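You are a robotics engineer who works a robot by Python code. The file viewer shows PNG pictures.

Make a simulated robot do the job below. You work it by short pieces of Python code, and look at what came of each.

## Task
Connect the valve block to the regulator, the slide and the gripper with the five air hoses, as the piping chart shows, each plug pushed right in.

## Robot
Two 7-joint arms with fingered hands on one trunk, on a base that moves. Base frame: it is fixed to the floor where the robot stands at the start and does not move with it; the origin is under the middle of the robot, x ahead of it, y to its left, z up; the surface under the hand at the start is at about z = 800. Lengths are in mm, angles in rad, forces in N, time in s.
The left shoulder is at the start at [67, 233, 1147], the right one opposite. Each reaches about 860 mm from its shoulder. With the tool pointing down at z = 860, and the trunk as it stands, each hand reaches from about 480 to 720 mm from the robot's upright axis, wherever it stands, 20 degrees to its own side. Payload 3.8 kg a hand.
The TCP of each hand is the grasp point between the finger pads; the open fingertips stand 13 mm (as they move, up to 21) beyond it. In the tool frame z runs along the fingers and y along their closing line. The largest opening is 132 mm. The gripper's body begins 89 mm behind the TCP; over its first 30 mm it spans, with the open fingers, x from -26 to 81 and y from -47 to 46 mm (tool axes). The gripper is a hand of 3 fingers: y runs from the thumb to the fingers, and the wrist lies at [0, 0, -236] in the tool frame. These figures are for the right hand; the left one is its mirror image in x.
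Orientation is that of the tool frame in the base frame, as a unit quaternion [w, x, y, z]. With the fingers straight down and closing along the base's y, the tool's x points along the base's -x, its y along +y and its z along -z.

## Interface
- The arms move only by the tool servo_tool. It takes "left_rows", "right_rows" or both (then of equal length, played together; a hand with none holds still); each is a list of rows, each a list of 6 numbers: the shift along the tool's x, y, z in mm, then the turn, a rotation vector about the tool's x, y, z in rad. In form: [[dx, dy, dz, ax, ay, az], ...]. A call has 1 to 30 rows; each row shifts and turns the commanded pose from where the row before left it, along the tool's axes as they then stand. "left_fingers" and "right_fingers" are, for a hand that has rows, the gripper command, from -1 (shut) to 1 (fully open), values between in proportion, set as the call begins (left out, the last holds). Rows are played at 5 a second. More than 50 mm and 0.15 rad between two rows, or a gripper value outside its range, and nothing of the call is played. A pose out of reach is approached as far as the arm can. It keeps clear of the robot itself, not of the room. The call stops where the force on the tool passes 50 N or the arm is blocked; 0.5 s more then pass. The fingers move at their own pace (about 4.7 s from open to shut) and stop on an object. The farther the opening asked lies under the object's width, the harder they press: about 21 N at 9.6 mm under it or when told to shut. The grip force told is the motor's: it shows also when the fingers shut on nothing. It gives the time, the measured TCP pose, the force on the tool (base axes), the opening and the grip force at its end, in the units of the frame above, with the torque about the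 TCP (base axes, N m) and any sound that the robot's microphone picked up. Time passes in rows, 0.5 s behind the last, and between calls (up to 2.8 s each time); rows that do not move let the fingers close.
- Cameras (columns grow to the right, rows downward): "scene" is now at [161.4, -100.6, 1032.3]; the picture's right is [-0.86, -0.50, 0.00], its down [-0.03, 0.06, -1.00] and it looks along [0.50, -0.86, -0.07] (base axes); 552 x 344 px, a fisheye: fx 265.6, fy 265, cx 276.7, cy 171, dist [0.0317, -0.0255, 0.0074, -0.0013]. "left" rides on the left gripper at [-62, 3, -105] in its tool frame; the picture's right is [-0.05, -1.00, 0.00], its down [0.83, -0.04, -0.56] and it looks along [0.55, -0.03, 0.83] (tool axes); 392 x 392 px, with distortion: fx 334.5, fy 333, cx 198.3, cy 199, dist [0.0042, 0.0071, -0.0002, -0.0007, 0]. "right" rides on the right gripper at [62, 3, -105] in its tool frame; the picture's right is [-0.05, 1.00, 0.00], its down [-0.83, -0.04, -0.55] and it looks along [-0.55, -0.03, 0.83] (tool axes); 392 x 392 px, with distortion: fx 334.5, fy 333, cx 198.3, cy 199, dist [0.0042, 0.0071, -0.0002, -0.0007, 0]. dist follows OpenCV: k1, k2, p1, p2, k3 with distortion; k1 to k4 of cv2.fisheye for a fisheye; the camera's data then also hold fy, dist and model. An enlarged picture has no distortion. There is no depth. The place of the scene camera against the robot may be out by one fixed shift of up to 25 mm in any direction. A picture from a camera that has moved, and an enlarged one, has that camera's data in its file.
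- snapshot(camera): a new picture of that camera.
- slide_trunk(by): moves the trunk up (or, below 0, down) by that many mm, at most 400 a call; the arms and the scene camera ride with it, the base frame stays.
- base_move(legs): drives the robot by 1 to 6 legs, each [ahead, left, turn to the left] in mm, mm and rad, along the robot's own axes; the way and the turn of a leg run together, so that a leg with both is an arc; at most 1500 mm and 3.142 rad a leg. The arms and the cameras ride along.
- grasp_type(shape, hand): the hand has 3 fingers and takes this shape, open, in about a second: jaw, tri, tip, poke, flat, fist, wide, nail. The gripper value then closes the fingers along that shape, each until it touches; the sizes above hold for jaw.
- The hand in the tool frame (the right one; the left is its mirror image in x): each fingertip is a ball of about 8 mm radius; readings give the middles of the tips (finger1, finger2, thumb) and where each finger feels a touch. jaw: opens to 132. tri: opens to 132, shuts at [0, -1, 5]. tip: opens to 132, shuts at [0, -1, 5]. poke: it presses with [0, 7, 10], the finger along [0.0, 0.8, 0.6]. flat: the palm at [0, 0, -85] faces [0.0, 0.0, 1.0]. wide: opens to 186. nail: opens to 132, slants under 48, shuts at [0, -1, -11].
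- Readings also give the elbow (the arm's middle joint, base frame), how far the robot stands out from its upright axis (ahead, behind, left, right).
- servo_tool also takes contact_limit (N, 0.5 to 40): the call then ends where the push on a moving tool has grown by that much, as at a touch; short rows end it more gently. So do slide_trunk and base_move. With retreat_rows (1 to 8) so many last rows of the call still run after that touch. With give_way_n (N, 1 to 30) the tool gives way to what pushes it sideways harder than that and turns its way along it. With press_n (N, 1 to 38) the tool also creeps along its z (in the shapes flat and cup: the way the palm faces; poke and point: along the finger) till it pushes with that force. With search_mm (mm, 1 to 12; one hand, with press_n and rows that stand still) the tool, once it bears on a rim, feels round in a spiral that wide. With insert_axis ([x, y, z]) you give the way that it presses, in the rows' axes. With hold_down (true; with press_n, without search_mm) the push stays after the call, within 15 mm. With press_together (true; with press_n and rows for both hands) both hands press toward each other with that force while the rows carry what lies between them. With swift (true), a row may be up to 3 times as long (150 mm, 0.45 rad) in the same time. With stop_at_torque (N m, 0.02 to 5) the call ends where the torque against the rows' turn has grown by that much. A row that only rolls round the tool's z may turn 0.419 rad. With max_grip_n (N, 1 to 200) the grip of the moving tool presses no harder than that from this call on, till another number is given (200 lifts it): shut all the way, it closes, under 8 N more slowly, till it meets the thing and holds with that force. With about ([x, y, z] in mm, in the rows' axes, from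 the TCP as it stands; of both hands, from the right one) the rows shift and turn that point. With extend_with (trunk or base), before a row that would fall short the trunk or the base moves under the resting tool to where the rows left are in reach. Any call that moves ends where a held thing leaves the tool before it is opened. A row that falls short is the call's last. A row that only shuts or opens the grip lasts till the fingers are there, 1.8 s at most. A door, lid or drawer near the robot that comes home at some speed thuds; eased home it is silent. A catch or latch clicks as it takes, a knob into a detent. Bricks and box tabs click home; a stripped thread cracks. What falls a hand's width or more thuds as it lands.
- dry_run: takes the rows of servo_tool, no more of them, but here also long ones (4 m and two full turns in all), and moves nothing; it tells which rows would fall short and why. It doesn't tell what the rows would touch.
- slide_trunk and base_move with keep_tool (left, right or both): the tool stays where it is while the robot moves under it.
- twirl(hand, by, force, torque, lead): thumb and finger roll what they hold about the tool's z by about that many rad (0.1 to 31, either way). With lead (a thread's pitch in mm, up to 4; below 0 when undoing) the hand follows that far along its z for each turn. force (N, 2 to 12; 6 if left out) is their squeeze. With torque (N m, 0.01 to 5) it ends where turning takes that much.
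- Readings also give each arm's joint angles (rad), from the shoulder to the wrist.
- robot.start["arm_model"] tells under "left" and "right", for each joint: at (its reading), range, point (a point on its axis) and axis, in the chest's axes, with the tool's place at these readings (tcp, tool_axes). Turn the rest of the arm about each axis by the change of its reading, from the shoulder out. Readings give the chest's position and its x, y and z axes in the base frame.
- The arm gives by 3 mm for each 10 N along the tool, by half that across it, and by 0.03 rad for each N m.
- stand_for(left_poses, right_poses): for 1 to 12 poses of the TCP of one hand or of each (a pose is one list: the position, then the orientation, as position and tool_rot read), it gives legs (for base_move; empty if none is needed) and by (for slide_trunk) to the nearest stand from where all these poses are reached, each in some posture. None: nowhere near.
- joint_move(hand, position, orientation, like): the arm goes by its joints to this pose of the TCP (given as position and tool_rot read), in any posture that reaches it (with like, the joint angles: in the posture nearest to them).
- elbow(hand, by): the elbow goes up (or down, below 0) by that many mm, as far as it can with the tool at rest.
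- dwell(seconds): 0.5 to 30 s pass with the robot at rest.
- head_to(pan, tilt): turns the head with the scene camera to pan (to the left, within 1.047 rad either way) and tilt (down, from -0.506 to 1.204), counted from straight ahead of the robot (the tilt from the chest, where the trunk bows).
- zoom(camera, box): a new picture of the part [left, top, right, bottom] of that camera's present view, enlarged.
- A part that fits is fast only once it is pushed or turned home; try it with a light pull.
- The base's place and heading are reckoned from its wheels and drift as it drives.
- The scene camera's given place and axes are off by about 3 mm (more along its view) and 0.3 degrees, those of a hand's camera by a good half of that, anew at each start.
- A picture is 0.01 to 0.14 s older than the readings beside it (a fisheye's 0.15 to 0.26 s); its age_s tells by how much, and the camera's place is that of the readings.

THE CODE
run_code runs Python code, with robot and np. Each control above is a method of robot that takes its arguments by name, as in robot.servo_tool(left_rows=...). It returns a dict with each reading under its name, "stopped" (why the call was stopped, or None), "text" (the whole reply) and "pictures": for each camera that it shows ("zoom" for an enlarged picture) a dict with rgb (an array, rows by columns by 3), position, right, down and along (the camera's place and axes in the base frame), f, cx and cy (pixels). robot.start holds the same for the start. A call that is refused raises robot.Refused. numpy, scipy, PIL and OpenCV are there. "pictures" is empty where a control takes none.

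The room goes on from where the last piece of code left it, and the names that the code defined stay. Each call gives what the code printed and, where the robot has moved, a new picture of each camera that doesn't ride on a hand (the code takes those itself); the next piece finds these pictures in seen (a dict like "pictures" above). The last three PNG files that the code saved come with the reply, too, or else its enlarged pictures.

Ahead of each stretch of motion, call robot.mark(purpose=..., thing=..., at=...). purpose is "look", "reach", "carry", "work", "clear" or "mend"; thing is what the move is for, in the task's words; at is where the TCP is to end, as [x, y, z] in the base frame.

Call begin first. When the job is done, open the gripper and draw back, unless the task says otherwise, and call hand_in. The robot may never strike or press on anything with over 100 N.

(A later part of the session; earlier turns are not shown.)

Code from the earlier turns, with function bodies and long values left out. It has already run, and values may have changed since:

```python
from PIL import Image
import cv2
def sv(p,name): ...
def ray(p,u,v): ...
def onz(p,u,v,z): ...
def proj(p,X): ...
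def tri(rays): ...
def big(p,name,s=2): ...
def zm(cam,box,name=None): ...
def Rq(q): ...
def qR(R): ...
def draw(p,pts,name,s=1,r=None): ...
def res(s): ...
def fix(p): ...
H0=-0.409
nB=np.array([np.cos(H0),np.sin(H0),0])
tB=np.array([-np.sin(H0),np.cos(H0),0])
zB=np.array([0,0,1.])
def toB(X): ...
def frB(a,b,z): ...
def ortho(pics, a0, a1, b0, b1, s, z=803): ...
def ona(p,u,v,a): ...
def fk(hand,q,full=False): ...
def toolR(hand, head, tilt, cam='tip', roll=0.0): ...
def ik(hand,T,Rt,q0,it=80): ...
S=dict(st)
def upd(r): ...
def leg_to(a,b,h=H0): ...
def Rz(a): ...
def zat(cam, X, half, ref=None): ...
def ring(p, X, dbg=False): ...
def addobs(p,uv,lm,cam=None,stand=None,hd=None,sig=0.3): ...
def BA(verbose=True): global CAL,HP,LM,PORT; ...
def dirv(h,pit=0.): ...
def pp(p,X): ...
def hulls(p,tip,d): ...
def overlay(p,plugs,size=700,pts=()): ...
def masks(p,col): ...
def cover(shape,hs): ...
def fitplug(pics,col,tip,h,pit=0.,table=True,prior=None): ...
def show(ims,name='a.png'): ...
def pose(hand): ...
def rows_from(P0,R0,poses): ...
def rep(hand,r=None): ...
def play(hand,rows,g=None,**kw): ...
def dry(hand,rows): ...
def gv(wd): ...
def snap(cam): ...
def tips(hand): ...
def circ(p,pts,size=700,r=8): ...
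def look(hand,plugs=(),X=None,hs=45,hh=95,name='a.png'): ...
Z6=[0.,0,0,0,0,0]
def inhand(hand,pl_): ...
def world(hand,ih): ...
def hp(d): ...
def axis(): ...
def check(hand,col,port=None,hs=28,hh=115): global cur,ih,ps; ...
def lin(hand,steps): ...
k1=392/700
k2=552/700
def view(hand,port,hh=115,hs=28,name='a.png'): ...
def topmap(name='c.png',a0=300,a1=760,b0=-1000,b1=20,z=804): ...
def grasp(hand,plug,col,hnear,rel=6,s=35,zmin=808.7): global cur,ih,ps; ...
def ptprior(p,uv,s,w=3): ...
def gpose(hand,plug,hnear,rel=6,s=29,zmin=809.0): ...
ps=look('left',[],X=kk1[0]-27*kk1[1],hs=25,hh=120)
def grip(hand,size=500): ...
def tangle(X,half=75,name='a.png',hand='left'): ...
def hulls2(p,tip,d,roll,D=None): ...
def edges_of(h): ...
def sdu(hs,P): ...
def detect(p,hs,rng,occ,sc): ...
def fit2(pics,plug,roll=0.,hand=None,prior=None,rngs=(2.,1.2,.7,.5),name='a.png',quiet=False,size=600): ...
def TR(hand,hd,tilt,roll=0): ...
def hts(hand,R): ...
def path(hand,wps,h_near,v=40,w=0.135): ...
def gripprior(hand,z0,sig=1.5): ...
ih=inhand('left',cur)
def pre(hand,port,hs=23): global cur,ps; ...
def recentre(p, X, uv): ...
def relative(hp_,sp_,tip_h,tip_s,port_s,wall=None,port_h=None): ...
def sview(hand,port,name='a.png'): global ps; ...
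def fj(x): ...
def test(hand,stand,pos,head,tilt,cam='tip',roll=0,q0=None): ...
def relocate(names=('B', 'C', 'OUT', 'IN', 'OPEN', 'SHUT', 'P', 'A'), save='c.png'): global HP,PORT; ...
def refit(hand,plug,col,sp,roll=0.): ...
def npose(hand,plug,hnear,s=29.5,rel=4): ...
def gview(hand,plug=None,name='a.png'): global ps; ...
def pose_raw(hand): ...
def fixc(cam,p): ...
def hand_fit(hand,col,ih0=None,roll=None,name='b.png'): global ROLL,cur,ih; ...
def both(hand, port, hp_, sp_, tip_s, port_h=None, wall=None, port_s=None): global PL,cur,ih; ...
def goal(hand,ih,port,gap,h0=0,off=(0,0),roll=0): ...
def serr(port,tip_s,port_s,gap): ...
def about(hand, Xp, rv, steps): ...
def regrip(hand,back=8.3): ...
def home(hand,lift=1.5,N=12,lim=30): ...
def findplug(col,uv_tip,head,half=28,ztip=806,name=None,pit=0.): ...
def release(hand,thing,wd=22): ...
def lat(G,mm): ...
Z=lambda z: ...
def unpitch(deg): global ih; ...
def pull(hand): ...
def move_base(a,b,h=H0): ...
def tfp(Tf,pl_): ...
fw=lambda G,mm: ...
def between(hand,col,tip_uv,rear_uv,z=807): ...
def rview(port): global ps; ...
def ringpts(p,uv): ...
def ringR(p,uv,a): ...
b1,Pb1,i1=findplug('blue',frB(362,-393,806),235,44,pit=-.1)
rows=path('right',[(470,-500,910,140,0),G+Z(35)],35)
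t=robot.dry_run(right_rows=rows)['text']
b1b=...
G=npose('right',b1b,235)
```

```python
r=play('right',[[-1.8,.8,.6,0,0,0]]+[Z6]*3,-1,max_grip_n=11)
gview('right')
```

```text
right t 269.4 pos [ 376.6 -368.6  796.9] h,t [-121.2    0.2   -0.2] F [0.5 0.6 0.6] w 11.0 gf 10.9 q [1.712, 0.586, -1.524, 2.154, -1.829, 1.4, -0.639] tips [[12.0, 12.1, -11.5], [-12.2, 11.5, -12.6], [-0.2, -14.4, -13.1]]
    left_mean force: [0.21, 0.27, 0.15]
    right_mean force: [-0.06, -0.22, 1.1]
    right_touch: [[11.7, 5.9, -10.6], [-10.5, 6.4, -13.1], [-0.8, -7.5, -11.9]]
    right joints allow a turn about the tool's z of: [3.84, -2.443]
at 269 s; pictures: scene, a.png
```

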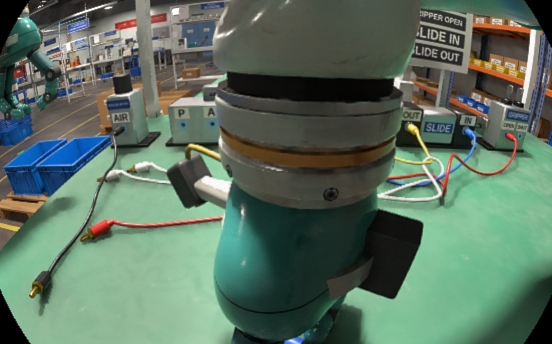

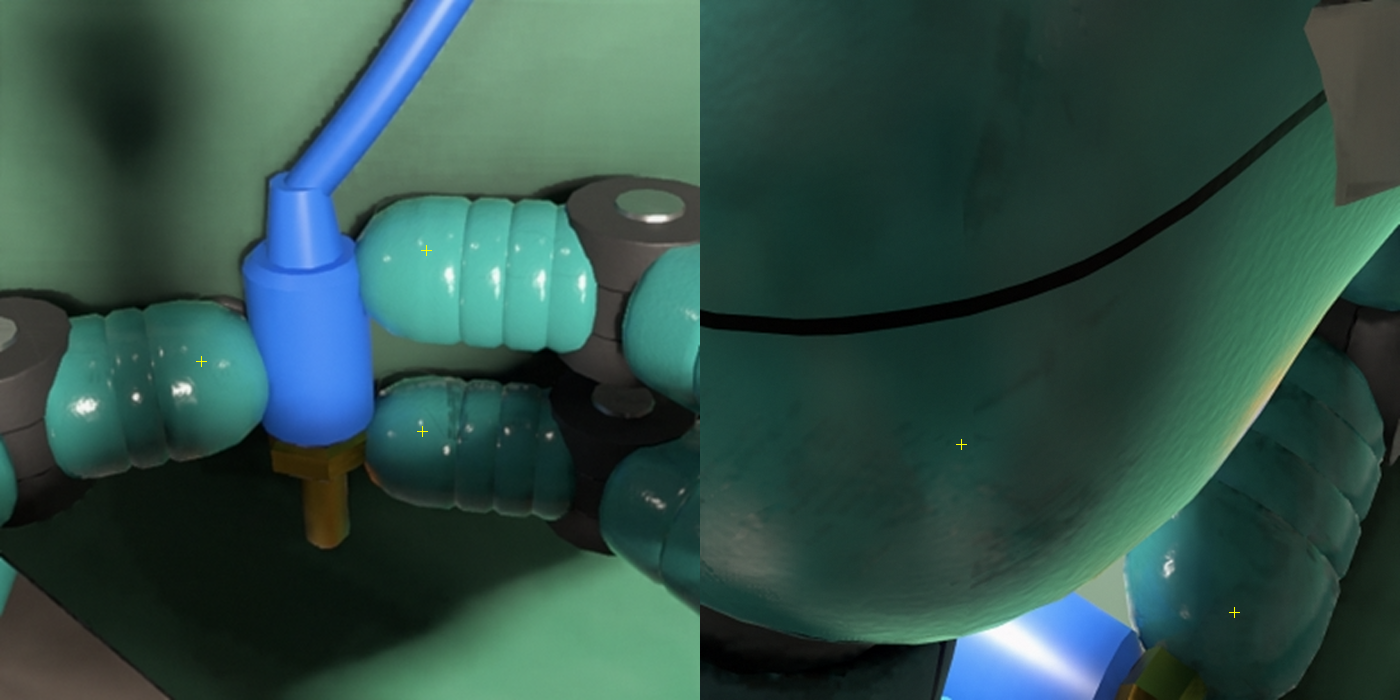

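```python
robot.mark(purpose='carry',thing='blue hose plug to valve port C',at=list(PORT['C']-46*nB-11*zB))
P=toB(pose('right')[0]);gi0=grip('right')
r=play('right',path('right',[(P[0],P[1]+1,822,238,0),(420,-345,875,155,0)],239,v=25))
move_base(150,-272)
Tf=relocate(('B','C','A','P'))
pb=toB(PORT['C']);print(pb)
W=[(580,-245,880,85,0),(650,-320,865,22,1,-7),(683,pb[1]-3,836,0,1,-15)]
dry('right',path('right',W+[(712,pb[1]-3,835,0,1,-15)],155))
rows=path('right',W,155,v=25);t=robot.dry_run(right_rows=rows)['text'];print(t)
if t.startswith('every'):
    r=play('right',rows);hand_fit('right','blue',(np.array([-28,0,-14.]),np.array([-1.,0.02,-.02])));rview('C')
```

```text
right t 272.4 pos [ 420.  -344.1  875.5] h,t [155.2   0.   -0. ] F [-0.   0.3  0.3] w 9.2 gf 11.0 q [1.805, 0.588, -1.33, 2.033, -1.632, 1.527, 0.689] tips [[12.0, 12.1, -11.5], [-12.0, 10.8, -10.9], [-0.2, -14.4, -13.1]]
    right_touch: [[11.8, 6.4, -11.4], [-10.8, 5.9, -12.3], [-0.3, -8.0, -10.8]]
    right joints allow a turn about the tool's z of: [2.269, -3.665]
stand [ 151. -272.    0.] -0.412
drift [2.9 0.  0. ] [-1.6  0.8] res 0.17 ['A', 'P']
[ 729.729 -349.887  846.88 ]
23 every row is in reach
right fingertips at the last pose, as now bent (base frame): [[507.0, -589.0, 842.0], [529.0, -600.0, 842.0], [509.0, -617.0, 850.0]]
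every row is in reach
right fingertips at the last pose, as now bent (base frame): [[481.0, -578.0, 842.0], [502.0, -588.0, 843.0], [482.0, -605.0, 851.0]]
right t 279.0 pos [ 682.5 -353.   834.5] h,t [ -0.1   1.  -15.3] F [-0.6  0.1  0.3] w 9.1 gf 11.0 q [1.758, 0.586, -1.391, 1.374, -1.742, 1.658, 2.738] tips [[12.0, 11.4, -10.9], [-12.0, 10.8, -10.9], [0.5, -13.2, -12.1]]
    right_touch: [[11.1, 6.0, -10.7], [-10.6, 5.2, -12.2], [0.0, -7.8, -10.9]]
    right joints allow a turn about the tool's z of: [0.175, -5.76]
in hand: tip [-27.7  -1.  -13.9] dir [-0.999  0.01  -0.042]
fit 0.07 cam dev [ 1.1 -0.2 -0.4]
at 279 s; pictures: scene, c.png, b.png, a.png
```

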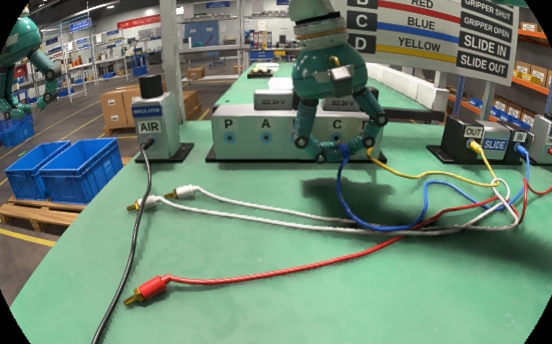

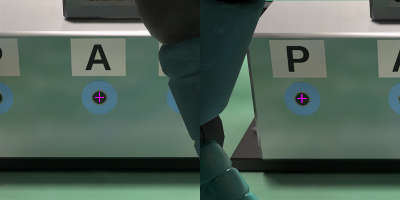

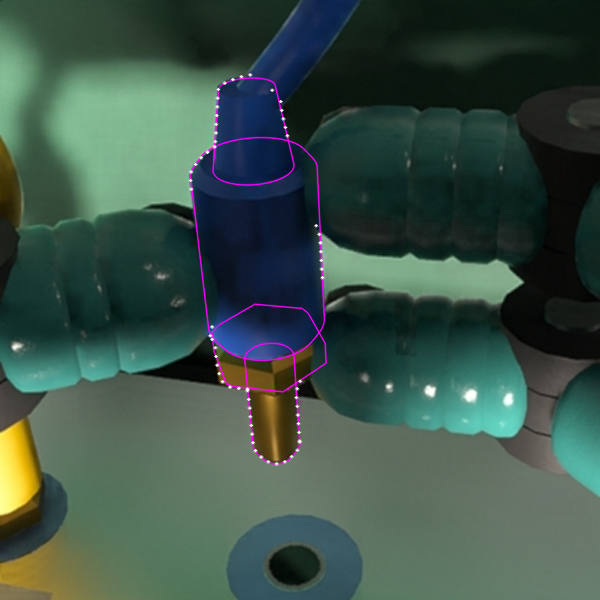

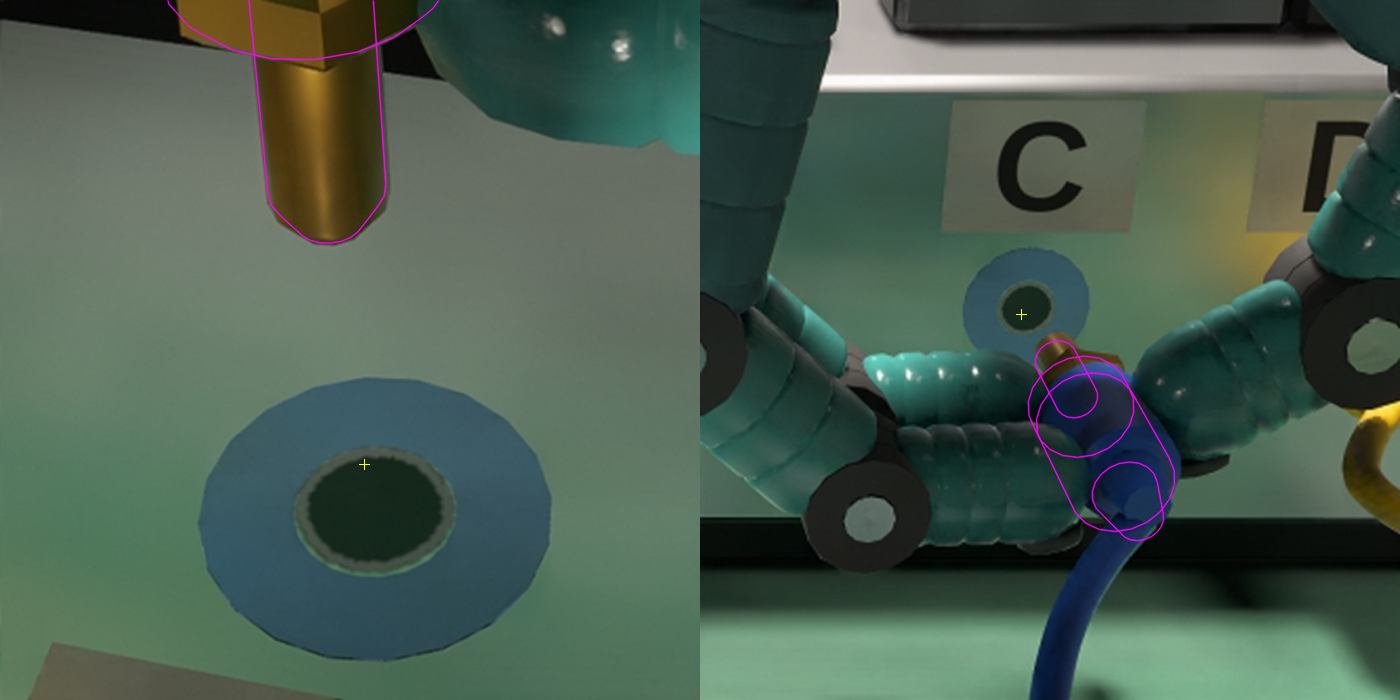

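```python
from scipy.optimize import brentq
def port_by_ring(uv):
    uv=(uv[0]*k1,uv[1]*k1);r0=ringR(ps[0],uv,725);r1_=ringR(ps[0],uv,737);w=(9.5-r0[2])/(r1_[2]-r0[2]);q=r0+(r1_-r0)*w;X=frB(725+12*w,q[0],q[1])
    print('port',toB(X).round(1),'tip-port',toB(world('right',ih)[0]-X).round(1));return X
PL1=port_by_ring((375,511))
ih_=ih;both('right','C',ps[0],ps[1],(354*k2,348*k2),(375*k1,511*k1),port_s=(326*k2,307*k2))
PL=(PL+PL1)/2;ih=((ih[0]+ih_[0])/2,ih[1]);unpitch(-1.7)
G=goal('right',ih,PL,3,roll=-15);print(G);n=axis()
robot.mark(purpose='work',thing='blue hose plug into valve port C',at=list(frB(*G[:3])+11*n))
r=play('right',path('right',[G],0,v=6),contact_limit=4);rview('C')
```

```text
port [ 731.9 -349.1  848.1] tip-port [-22.   -1.1   0.5]
port residual [0.84, 0.84]
tip moved [-1.2  0.4  1.2] port moved [ 4.6  0.2 -0.7] shift 0.3 tip-port [-25.6  -0.2   3.6]
in hand: tip [-26.5  -0.9 -15.2] dir [-0.999  0.01  -0.042]
[ 702.835 -351.692  833.098   -0.886   -0.569  -15.   ]
right t 280.3 pos [ 703.2 -351.4  835. ] h,t [ -0.6  -0.2 -15. ] F [ 0.4  0.5 -0.1] w 9.1 gf 10.9 q [1.766, 0.543, -1.386, 1.232, -1.728, 1.653, 2.655] tips [[12.0, 11.4, -10.9], [-12.0, 10.8, -10.9], [0.5, -13.2, -12.1]]
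    right_touch: [[11.5, 5.9, -11.2], [-11.1, 4.9, -12.3], [0.5, -7.9, -10.5]]
    right joints allow a turn about the tool's z of: [0.349, -5.585]
at 280 s; pictures: scene, a.png
```

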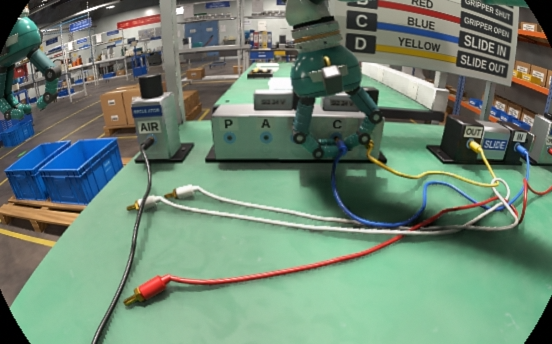

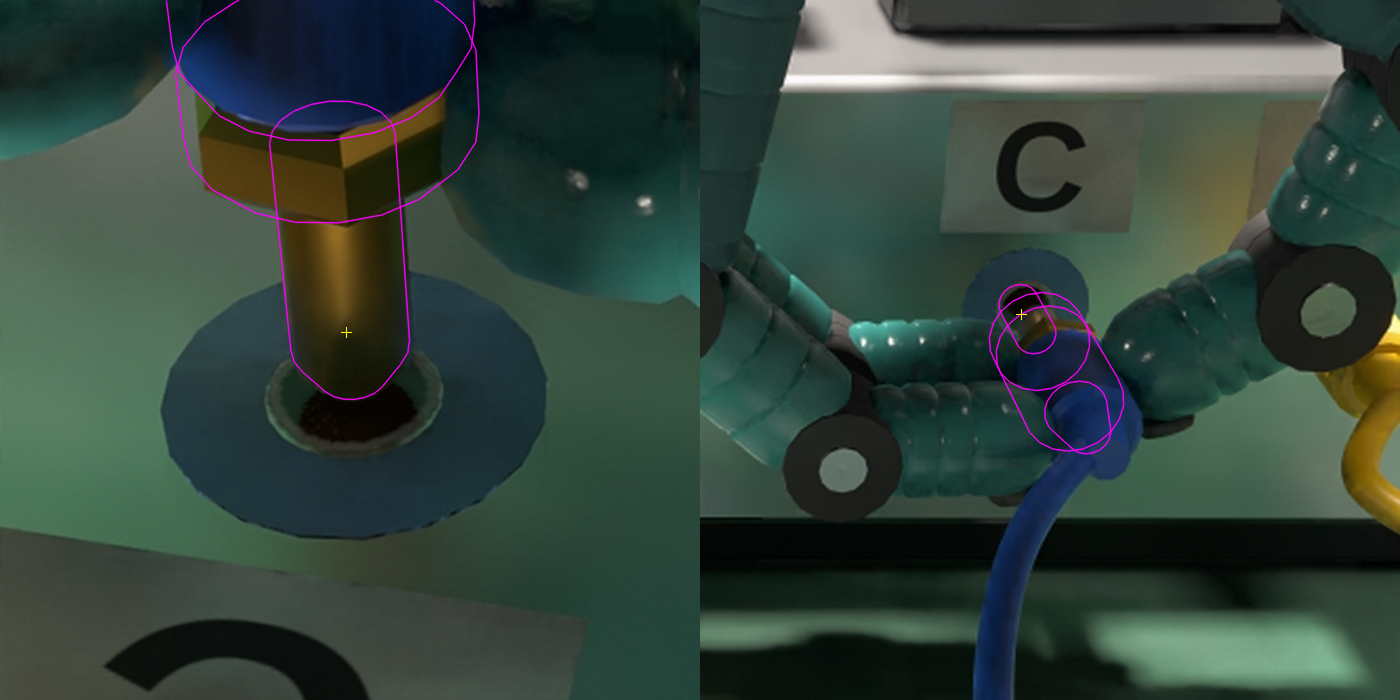

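```python
im=ps[1]['rgb'];Image.fromarray(cv2.resize(im[180:320,200:340],None,fx=5,fy=5,interpolation=cv2.INTER_CUBIC)).save('a.png');PL1=port_by_ring((354,480))
```

```text
port [ 732.3 -349.1  848.6] tip-port [-1.9  0.2  0.6]
at 280 s; pictures: a.png
```

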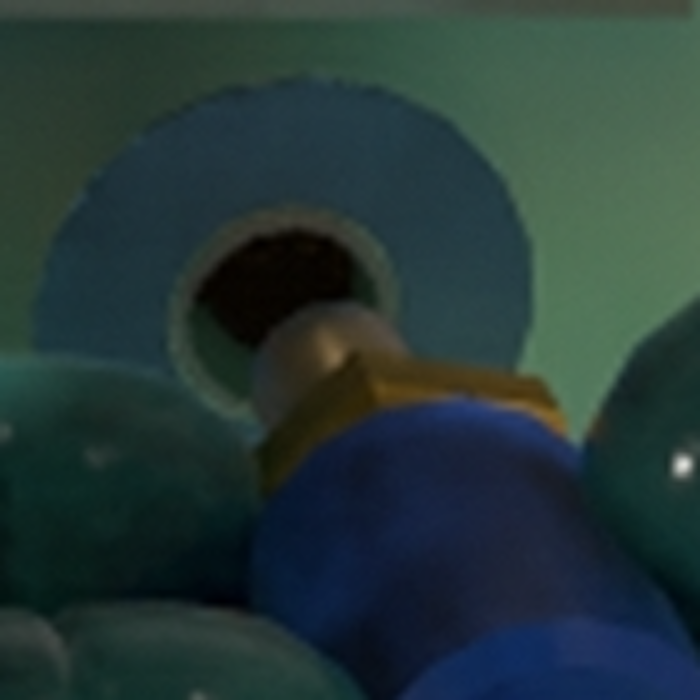

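```python
import inspect
n=axis()
robot.mark(purpose='work',thing='blue hose plug into port C',at=list(frB(711,-351,836)))
play('right',lin('right',[0.8*zB+0.3*tB]+[1.8*n]*8),contact_limit=8)
rview('C')
```

```text
STOPPED stopped in row 9 (right hand): the force on the tool changed by as much as was asked; the commanded pose now lies on the row's line, as far along as the tool got
right t 282.6 pos [ 712.  -351.5  834.7] h,t [ -0.2  -0.1 -14.8] F [-3.1 -0.6  0.8] w 8.7 gf 11.1 q [1.772, 0.525, -1.386, 1.183, -1.73, 1.649, 2.615] tips [[12.0, 11.4, -10.9], [-12.0, 10.9, -11.7], [0.5, -13.2, -12.1]]
    right_touch: [[11.2, 6.0, -10.9], [-10.7, 4.7, -12.2], [-0.5, -8.0, -11.5]]
    right joints allow a turn about the tool's z of: [0.349, -5.585]
    stopped in row 9 (right hand): the force on the tool changed by as much as was asked; the commanded pose now lies on the row's line, as far along as the tool got
at 283 s; pictures: scene, a.png
```

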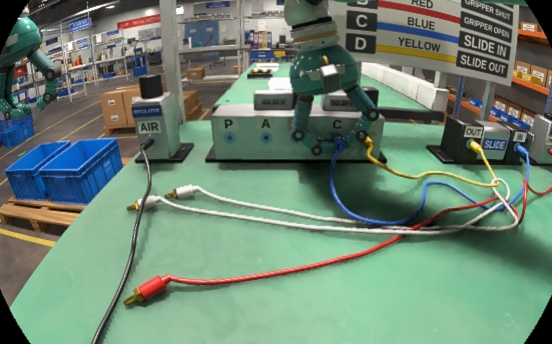

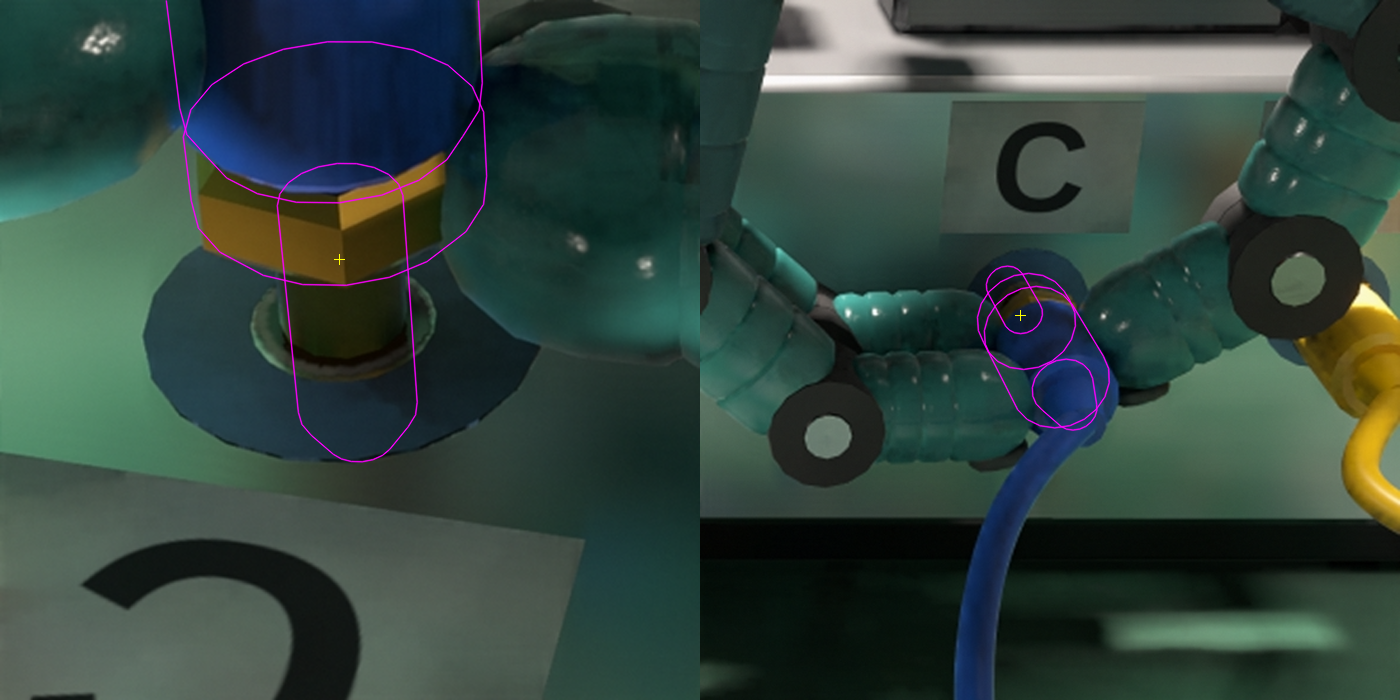

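```python
regrip('right',9.)
ok=home('right',lift=.6,N=11);print('snap',ok)
rview('C')
```

```text
right t 284.3 pos [ 700.7 -351.4  834.7] h,t [ -0.9  -0.2 -14.9] F [ 0.1  0.6 -0.8] w 12.9 gf 0.2 q [1.766, 0.548, -1.382, 1.244, -1.724, 1.658, 2.665] tips [[11.9, 13.0, -11.0], [-12.6, 12.8, -12.4], [-0.6, -16.0, -11.6]]
    right joints allow a turn about the tool's z of: [0.349, -5.585]
right t 286.0 pos [ 700.4 -351.8  834.8] h,t [ -1.   -0.4 -14.9] F [-1.2 -1.   0.5] w 4.6 gf 15.6 q [1.765, 0.548, -1.382, 1.244, -1.724, 1.658, 2.667] tips [[11.6, 5.5, -10.1], [-12.1, 11.3, -10.4], [0.5, -14.4, -11.8]]
    left_mean force: [0.07, 0.01, 0.13]
    right_mean force: [-0.09, 0.03, 0.26]
    right_touch: [-, [-12.5, 6.1, -10.0], [-0.3, -8.7, -9.4]]
    right joints allow a turn about the tool's z of: [0.349, -5.585]
right t 288.8 pos [ 711.  -350.6  836.2] h,t [ -0.6  -0.6 -14.9] F [-22.2  -1.3   4.2] w 4.3 gf 16.5 q [1.773, 0.517, -1.384, 1.162, -1.721, 1.655, 2.613] tips [[11.6, 5.5, -10.1], [-11.7, 11.0, -12.1], [0.5, -14.4, -11.8]]
    right_touch: [[5.5, 4.1, -10.1], [-12.5, 5.4, -10.4], [0.7, -8.2, -8.9]]
    right joints allow a turn about the tool's z of: [0.349, -5.585]
    heard: snap
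snap True
at 289 s; pictures: scene, a.png
```

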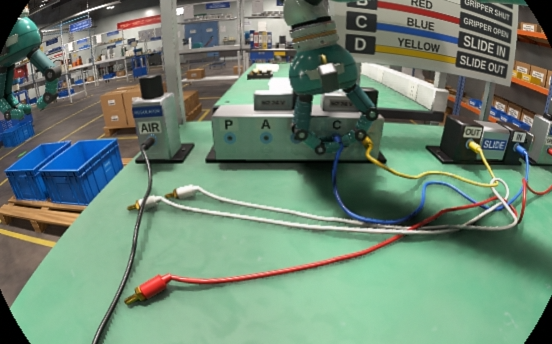

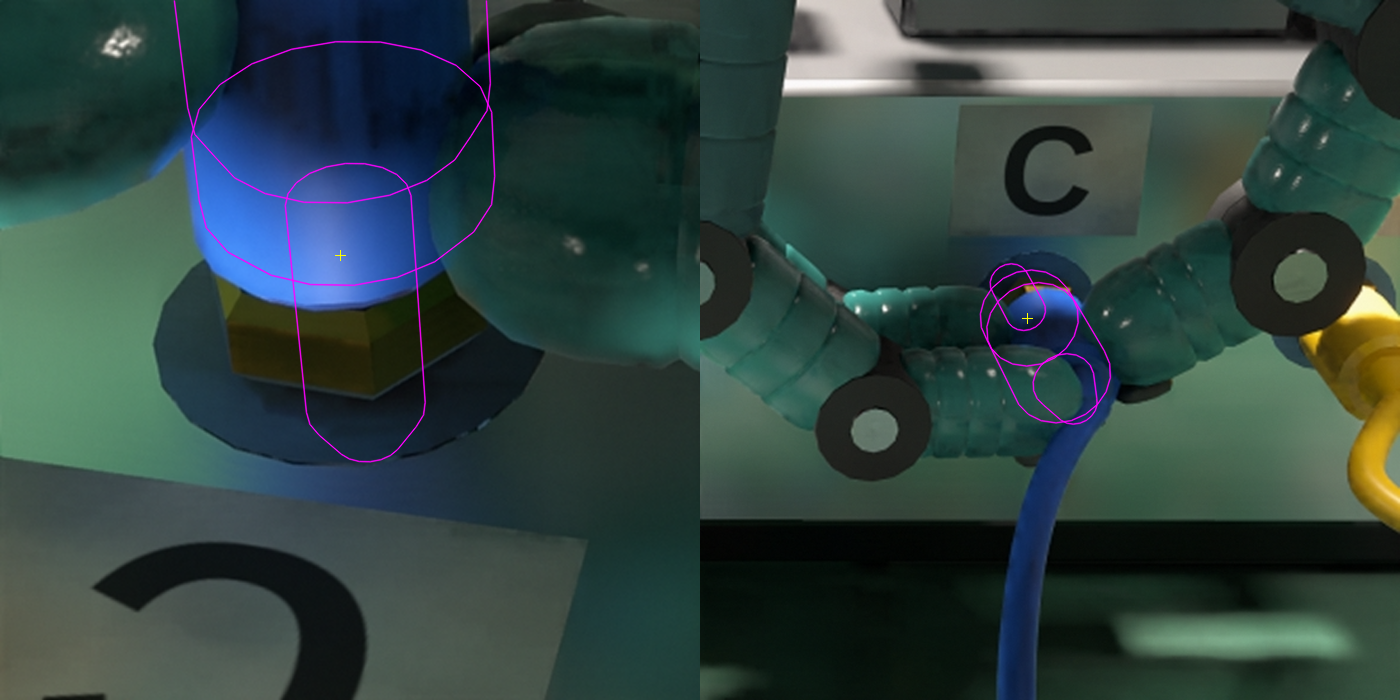

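```python
pull('right')
s0=snap('scene')
w1,pw1,im1=findplug('white',(165,196),115,half=30)
w2,pw2,im2=findplug('white',(127,208),110,half=30)
for w in (w1,w2): print(toB(w[0]).round(1),toB(w[0]-29.5*w[1]).round(1),np.degrees(hp(w[1]))-[np.degrees(H0),0])
show([im1,im2],'b.png')
topmap()
rview('C')
```

```text
right t 289.8 pos [ 708.7 -351.2  837.2] h,t [ -1.   -0.1 -14.7] F [3.4 2.3 1.7] w 4.2 gf 16.0 q [1.772, 0.536, -1.382, 1.206, -1.728, 1.655, 2.642] tips [[11.6, 5.5, -10.1], [-12.7, 10.5, -11.6], [0.5, -14.4, -11.8]]
    right_touch: [[3.8, 4.2, -9.8], [-13.2, 4.6, -8.7], [0.6, -7.8, -8.9]]
    right joints allow a turn about the tool's z of: [0.349, -5.585]
pull 3.4 N; moved -2.2
plug tip [ 633.594 -114.656  805.406] head 118.9 pitch -0.6 score -295
plug tip [ 630.3 -116.5  807.9] head 119.0 pitch 0.9 med res 0.067 238
plug tip [603.896 -71.87  805.126] head 116.7 pitch -5.0 score -162
plug tip [604.7 -72.7 805.1] head 107.2 pitch -9.7 med res 0.037 240
[ 630.3 -116.5  807.9] [ 644.6 -142.3  807.5] [119.011   0.9  ]
[604.7 -72.7 805.1] [ 613.3 -100.5  810.1] [107.152  -9.676]
at 290 s; pictures: scene, b.png, c.png, a.png
```

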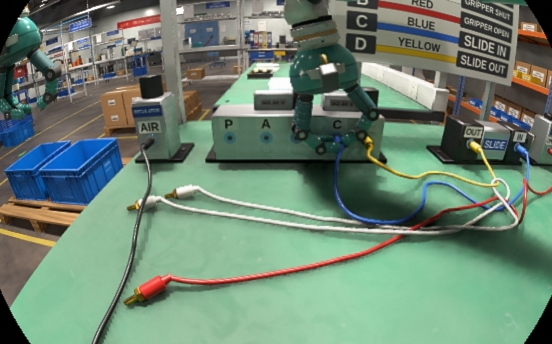

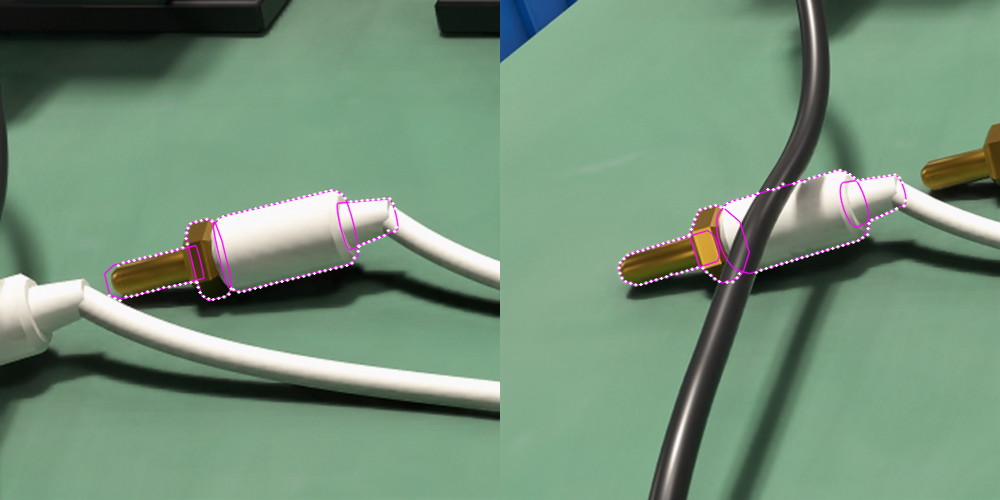

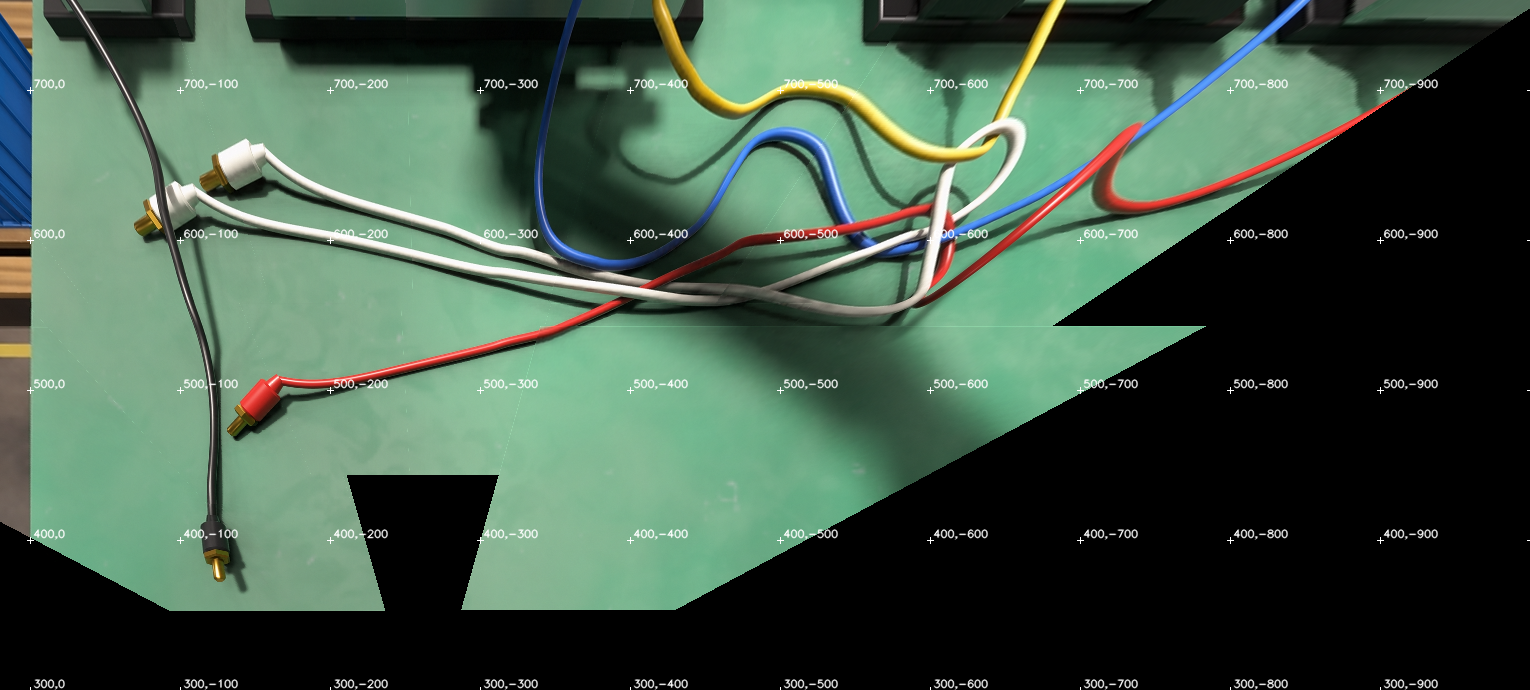

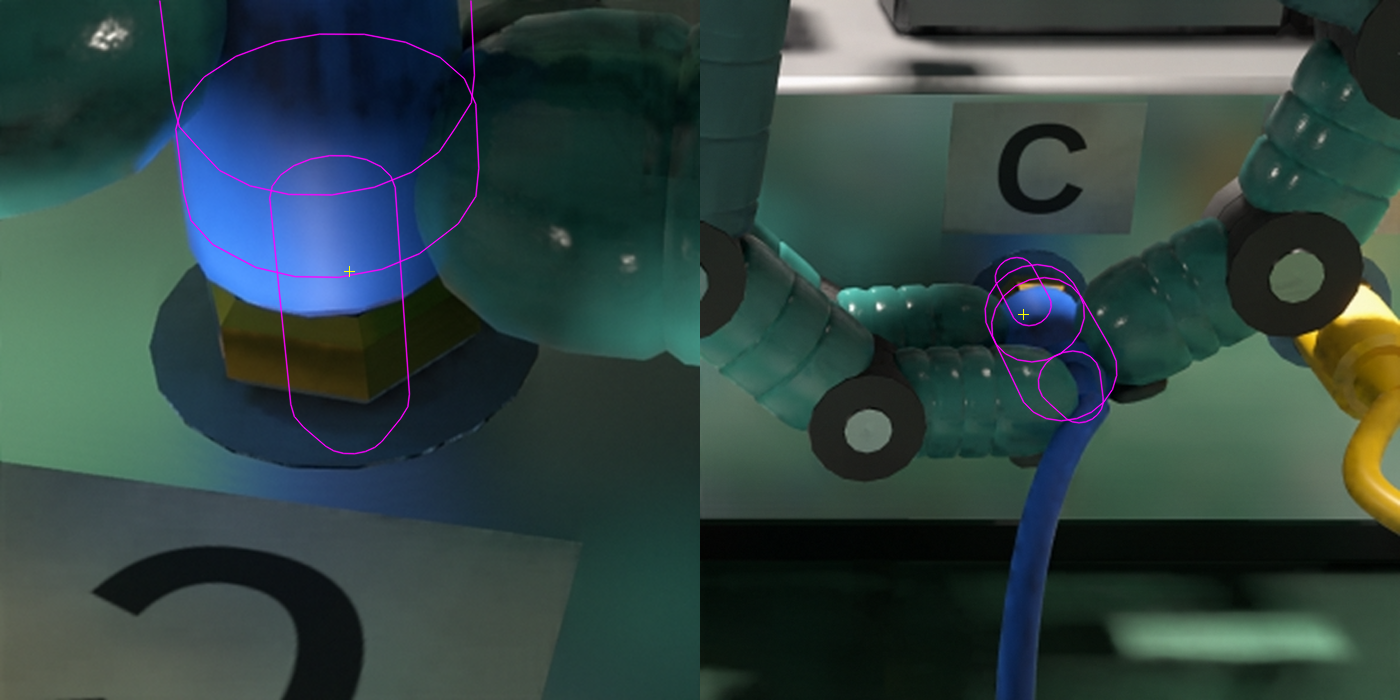

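```python
p1=zm('scene',[320,170,440,245]);p2=zm('scene',[420,165,540,240])
Image.fromarray(np.vstack([cv2.resize(p['rgb'],(1400,875)) for p in (p1,p2)])).save('a.png')
print(S['robot x, y, heading'],toB(np.r_[S['robot x, y, heading'][:2],0]))
```

```text
[31.2, -309.9, -0.412] [ 151.871 -271.931    0.   ]
at 290 s; pictures: a.png
```

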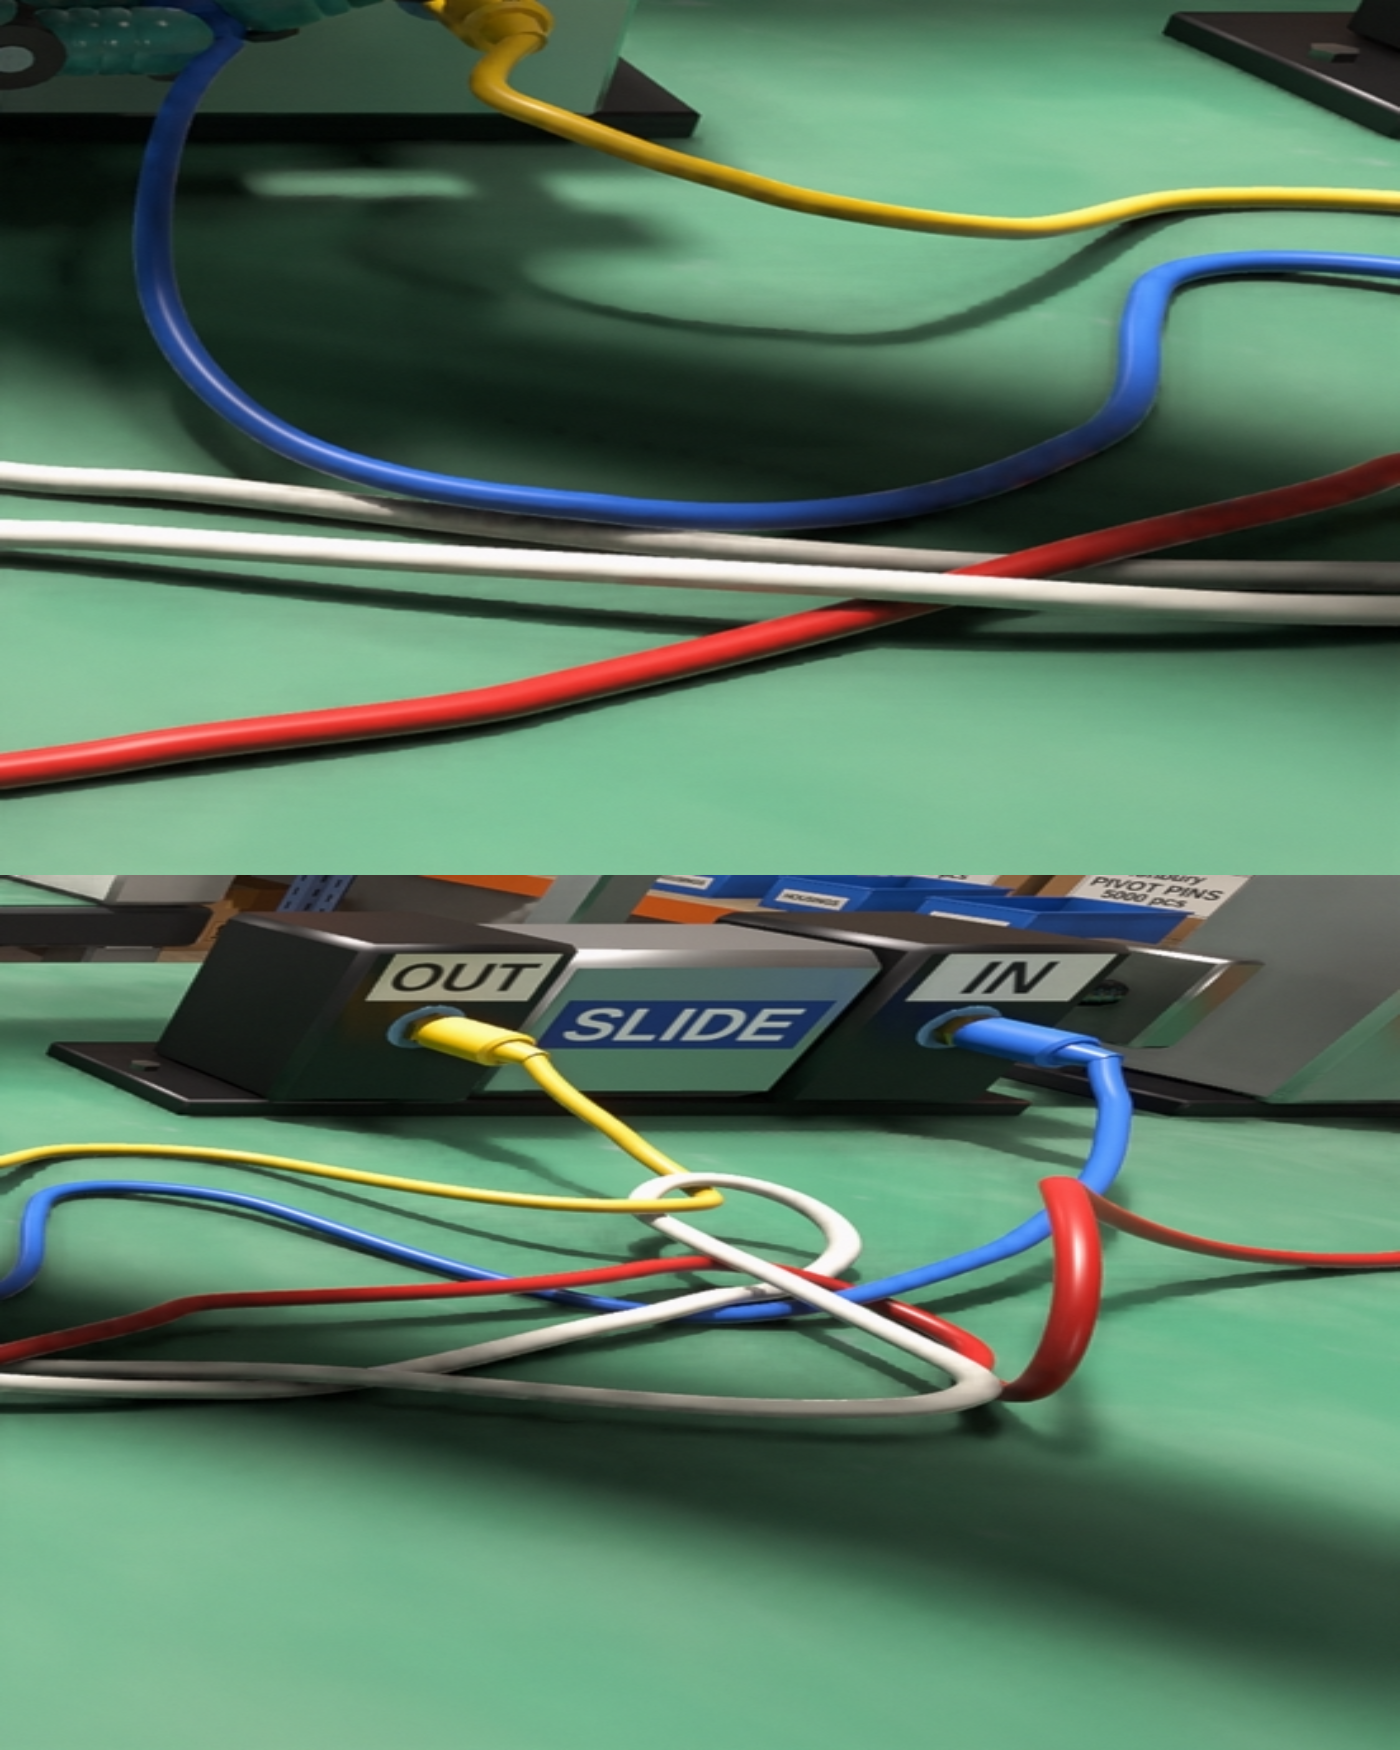

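```python
w1=(w1[0],w1[1]);G=npose('right',w1,119);G[3]=116;print(G)
U=release('right','blue hose plug',wd=21)
robot.mark(purpose='reach',thing='white hose plug',at=list(frB(*G[:3])))
rows=path('right',[U,(675,-320,885,20,0,-8),(648,-200,868,95,0,0),G+Z(35)],0)
dry('right',rows)
```

```text
[ 644.123 -142.505  796.     116.       0.       0.   ]
right t 290.8 pos [ 708.2 -351.1  835.7] h,t [ -1.   -0.3 -14.9] F [0.7 0.7 0. ] w 20.7 gf 0.0 q [1.77, 0.534, -1.382, 1.201, -1.726, 1.655, 2.637] tips [[12.2, 18.7, -11.2], [-12.3, 19.8, -10.5], [-0.2, -19.8, -12.1]]
    left_mean force: [-0.09, 0.01, -0.3]
    right_mean force: [0.63, 0.28, 0.8]
    right joints allow a turn about the tool's z of: [0.349, -5.585]
18 every row is in reach
right fingertips at the last pose, as now bent (base frame): [[515.0, -400.0, 843.0], [514.0, -376.0, 843.0], [553.0, -387.0, 844.0]]
at 291 s; pictures: scene
```

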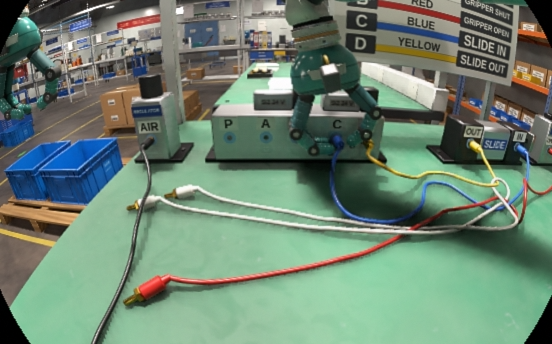

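```python
play('right',rows)
w1b=refit('right',w1,'white',pw1)
print(toB(w1b[0]).round(1),toB(w1b[0]-29.5*w1b[1]).round(1),np.degrees(hp(w1b[1]))-[np.degrees(H0),0])
Image.fromarray(cv2.resize(snap('right')['rgb'],(784,784))).save('c.png')
```

```text
right t 294.8 pos [ 644.  -142.8  830.9] h,t [116.    0.    0.2] F [-0.2  0.7  0. ] w 21.7 gf 0.0 q [1.833, 0.176, -1.337, 1.045, -1.658, 1.477, 0.796] tips [[11.7, 17.9, -11.2], [-12.3, 19.8, -10.5], [-0.2, -19.8, -12.1]]
    right joints allow a turn about the tool's z of: [2.269, -3.665]
plug tip [ 633.474 -111.466  805.848] head 99.5 pitch -2.6 score -392
plug tip [ 633.7 -111.4  807.9] head 98.9 pitch 0.9 med res 0.092 178
[ 633.7 -111.4  807.9] [ 638.3 -140.6  807.5] [98.946  0.898]
at 295 s; pictures: scene, a.png, c.png
```

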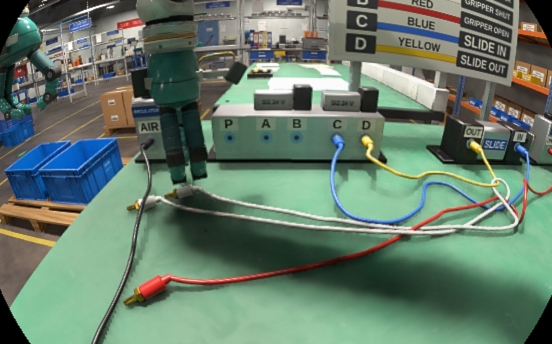

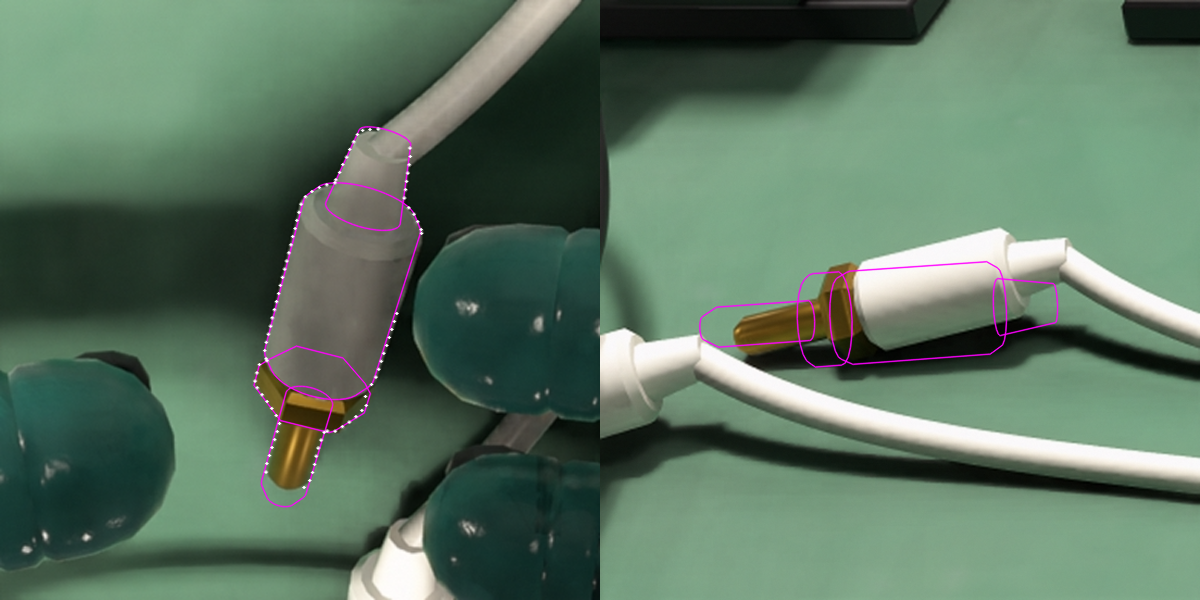

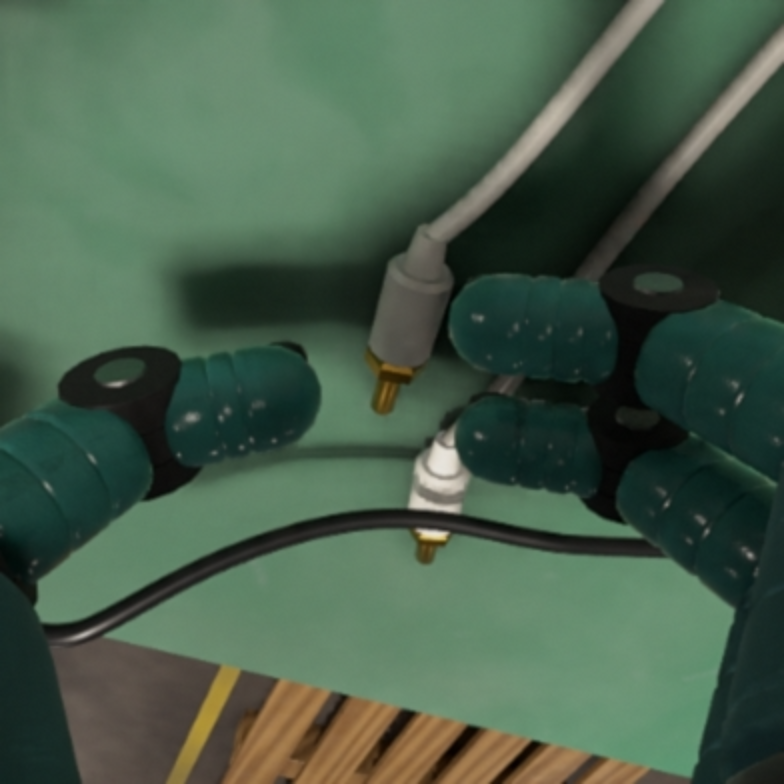

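```python
X=w1b[0]-25*w1b[1];a_=zat('right',X,80)
d0=dirv(H0+np.radians(101))*np.cos(.17)-zB*np.sin(.17)
q=fit2([a_,pw1],(frB(634,-115,805),d0),0.2,'right',name='a.png')
print(toB(q[0]).round(1),toB(q[0]-29.5*q[1]).round(1),np.degrees(hp(q[1]))-[np.degrees(H0),0])
G=npose('right',q,100);print(G)
```

```text
plug tip [ 634.2 -115.7  805.7] head 100.0 pitch -10.2 med res 0.059 385
[ 634.2 -115.7  805.7] [ 639.2 -144.3  810.9] [100.006 -10.203]
[ 638.935 -145.611  798.866  100.006   -6.203    0.   ]
at 295 s; pictures: a.png
```

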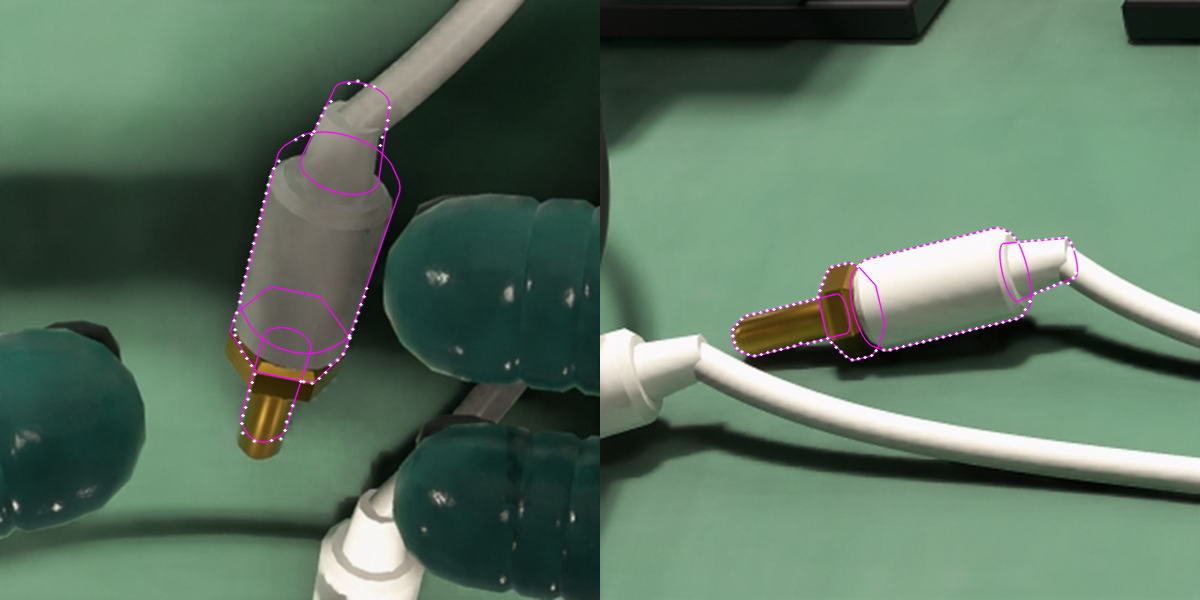

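```python
G=G+fw(G,2.3)
rows=path('right',[G+lat(G,-1.5)+Z(18),G+lat(G,-2)+Z(7),G+lat(G,-14)+Z(3.5),G+lat(G,-24)+Z(0.3)],116,v=9)
play('right',rows,contact_limit=5)
gview('right')
```

```text
right t 297.4 pos [ 660.1 -140.6  800.2] h,t [100.3  -6.2  -0.1] F [-0.5  1.   0.9] w 21.7 gf 0.2 q [1.841, 0.01, -1.396, 0.75, -1.693, 1.489, 0.953] tips [[11.7, 17.9, -11.2], [-12.3, 19.8, -10.5], [-0.2, -19.8, -12.1]]
    right joints allow a turn about the tool's z of: [2.094, -3.84]
at 297 s; pictures: scene, a.png
```

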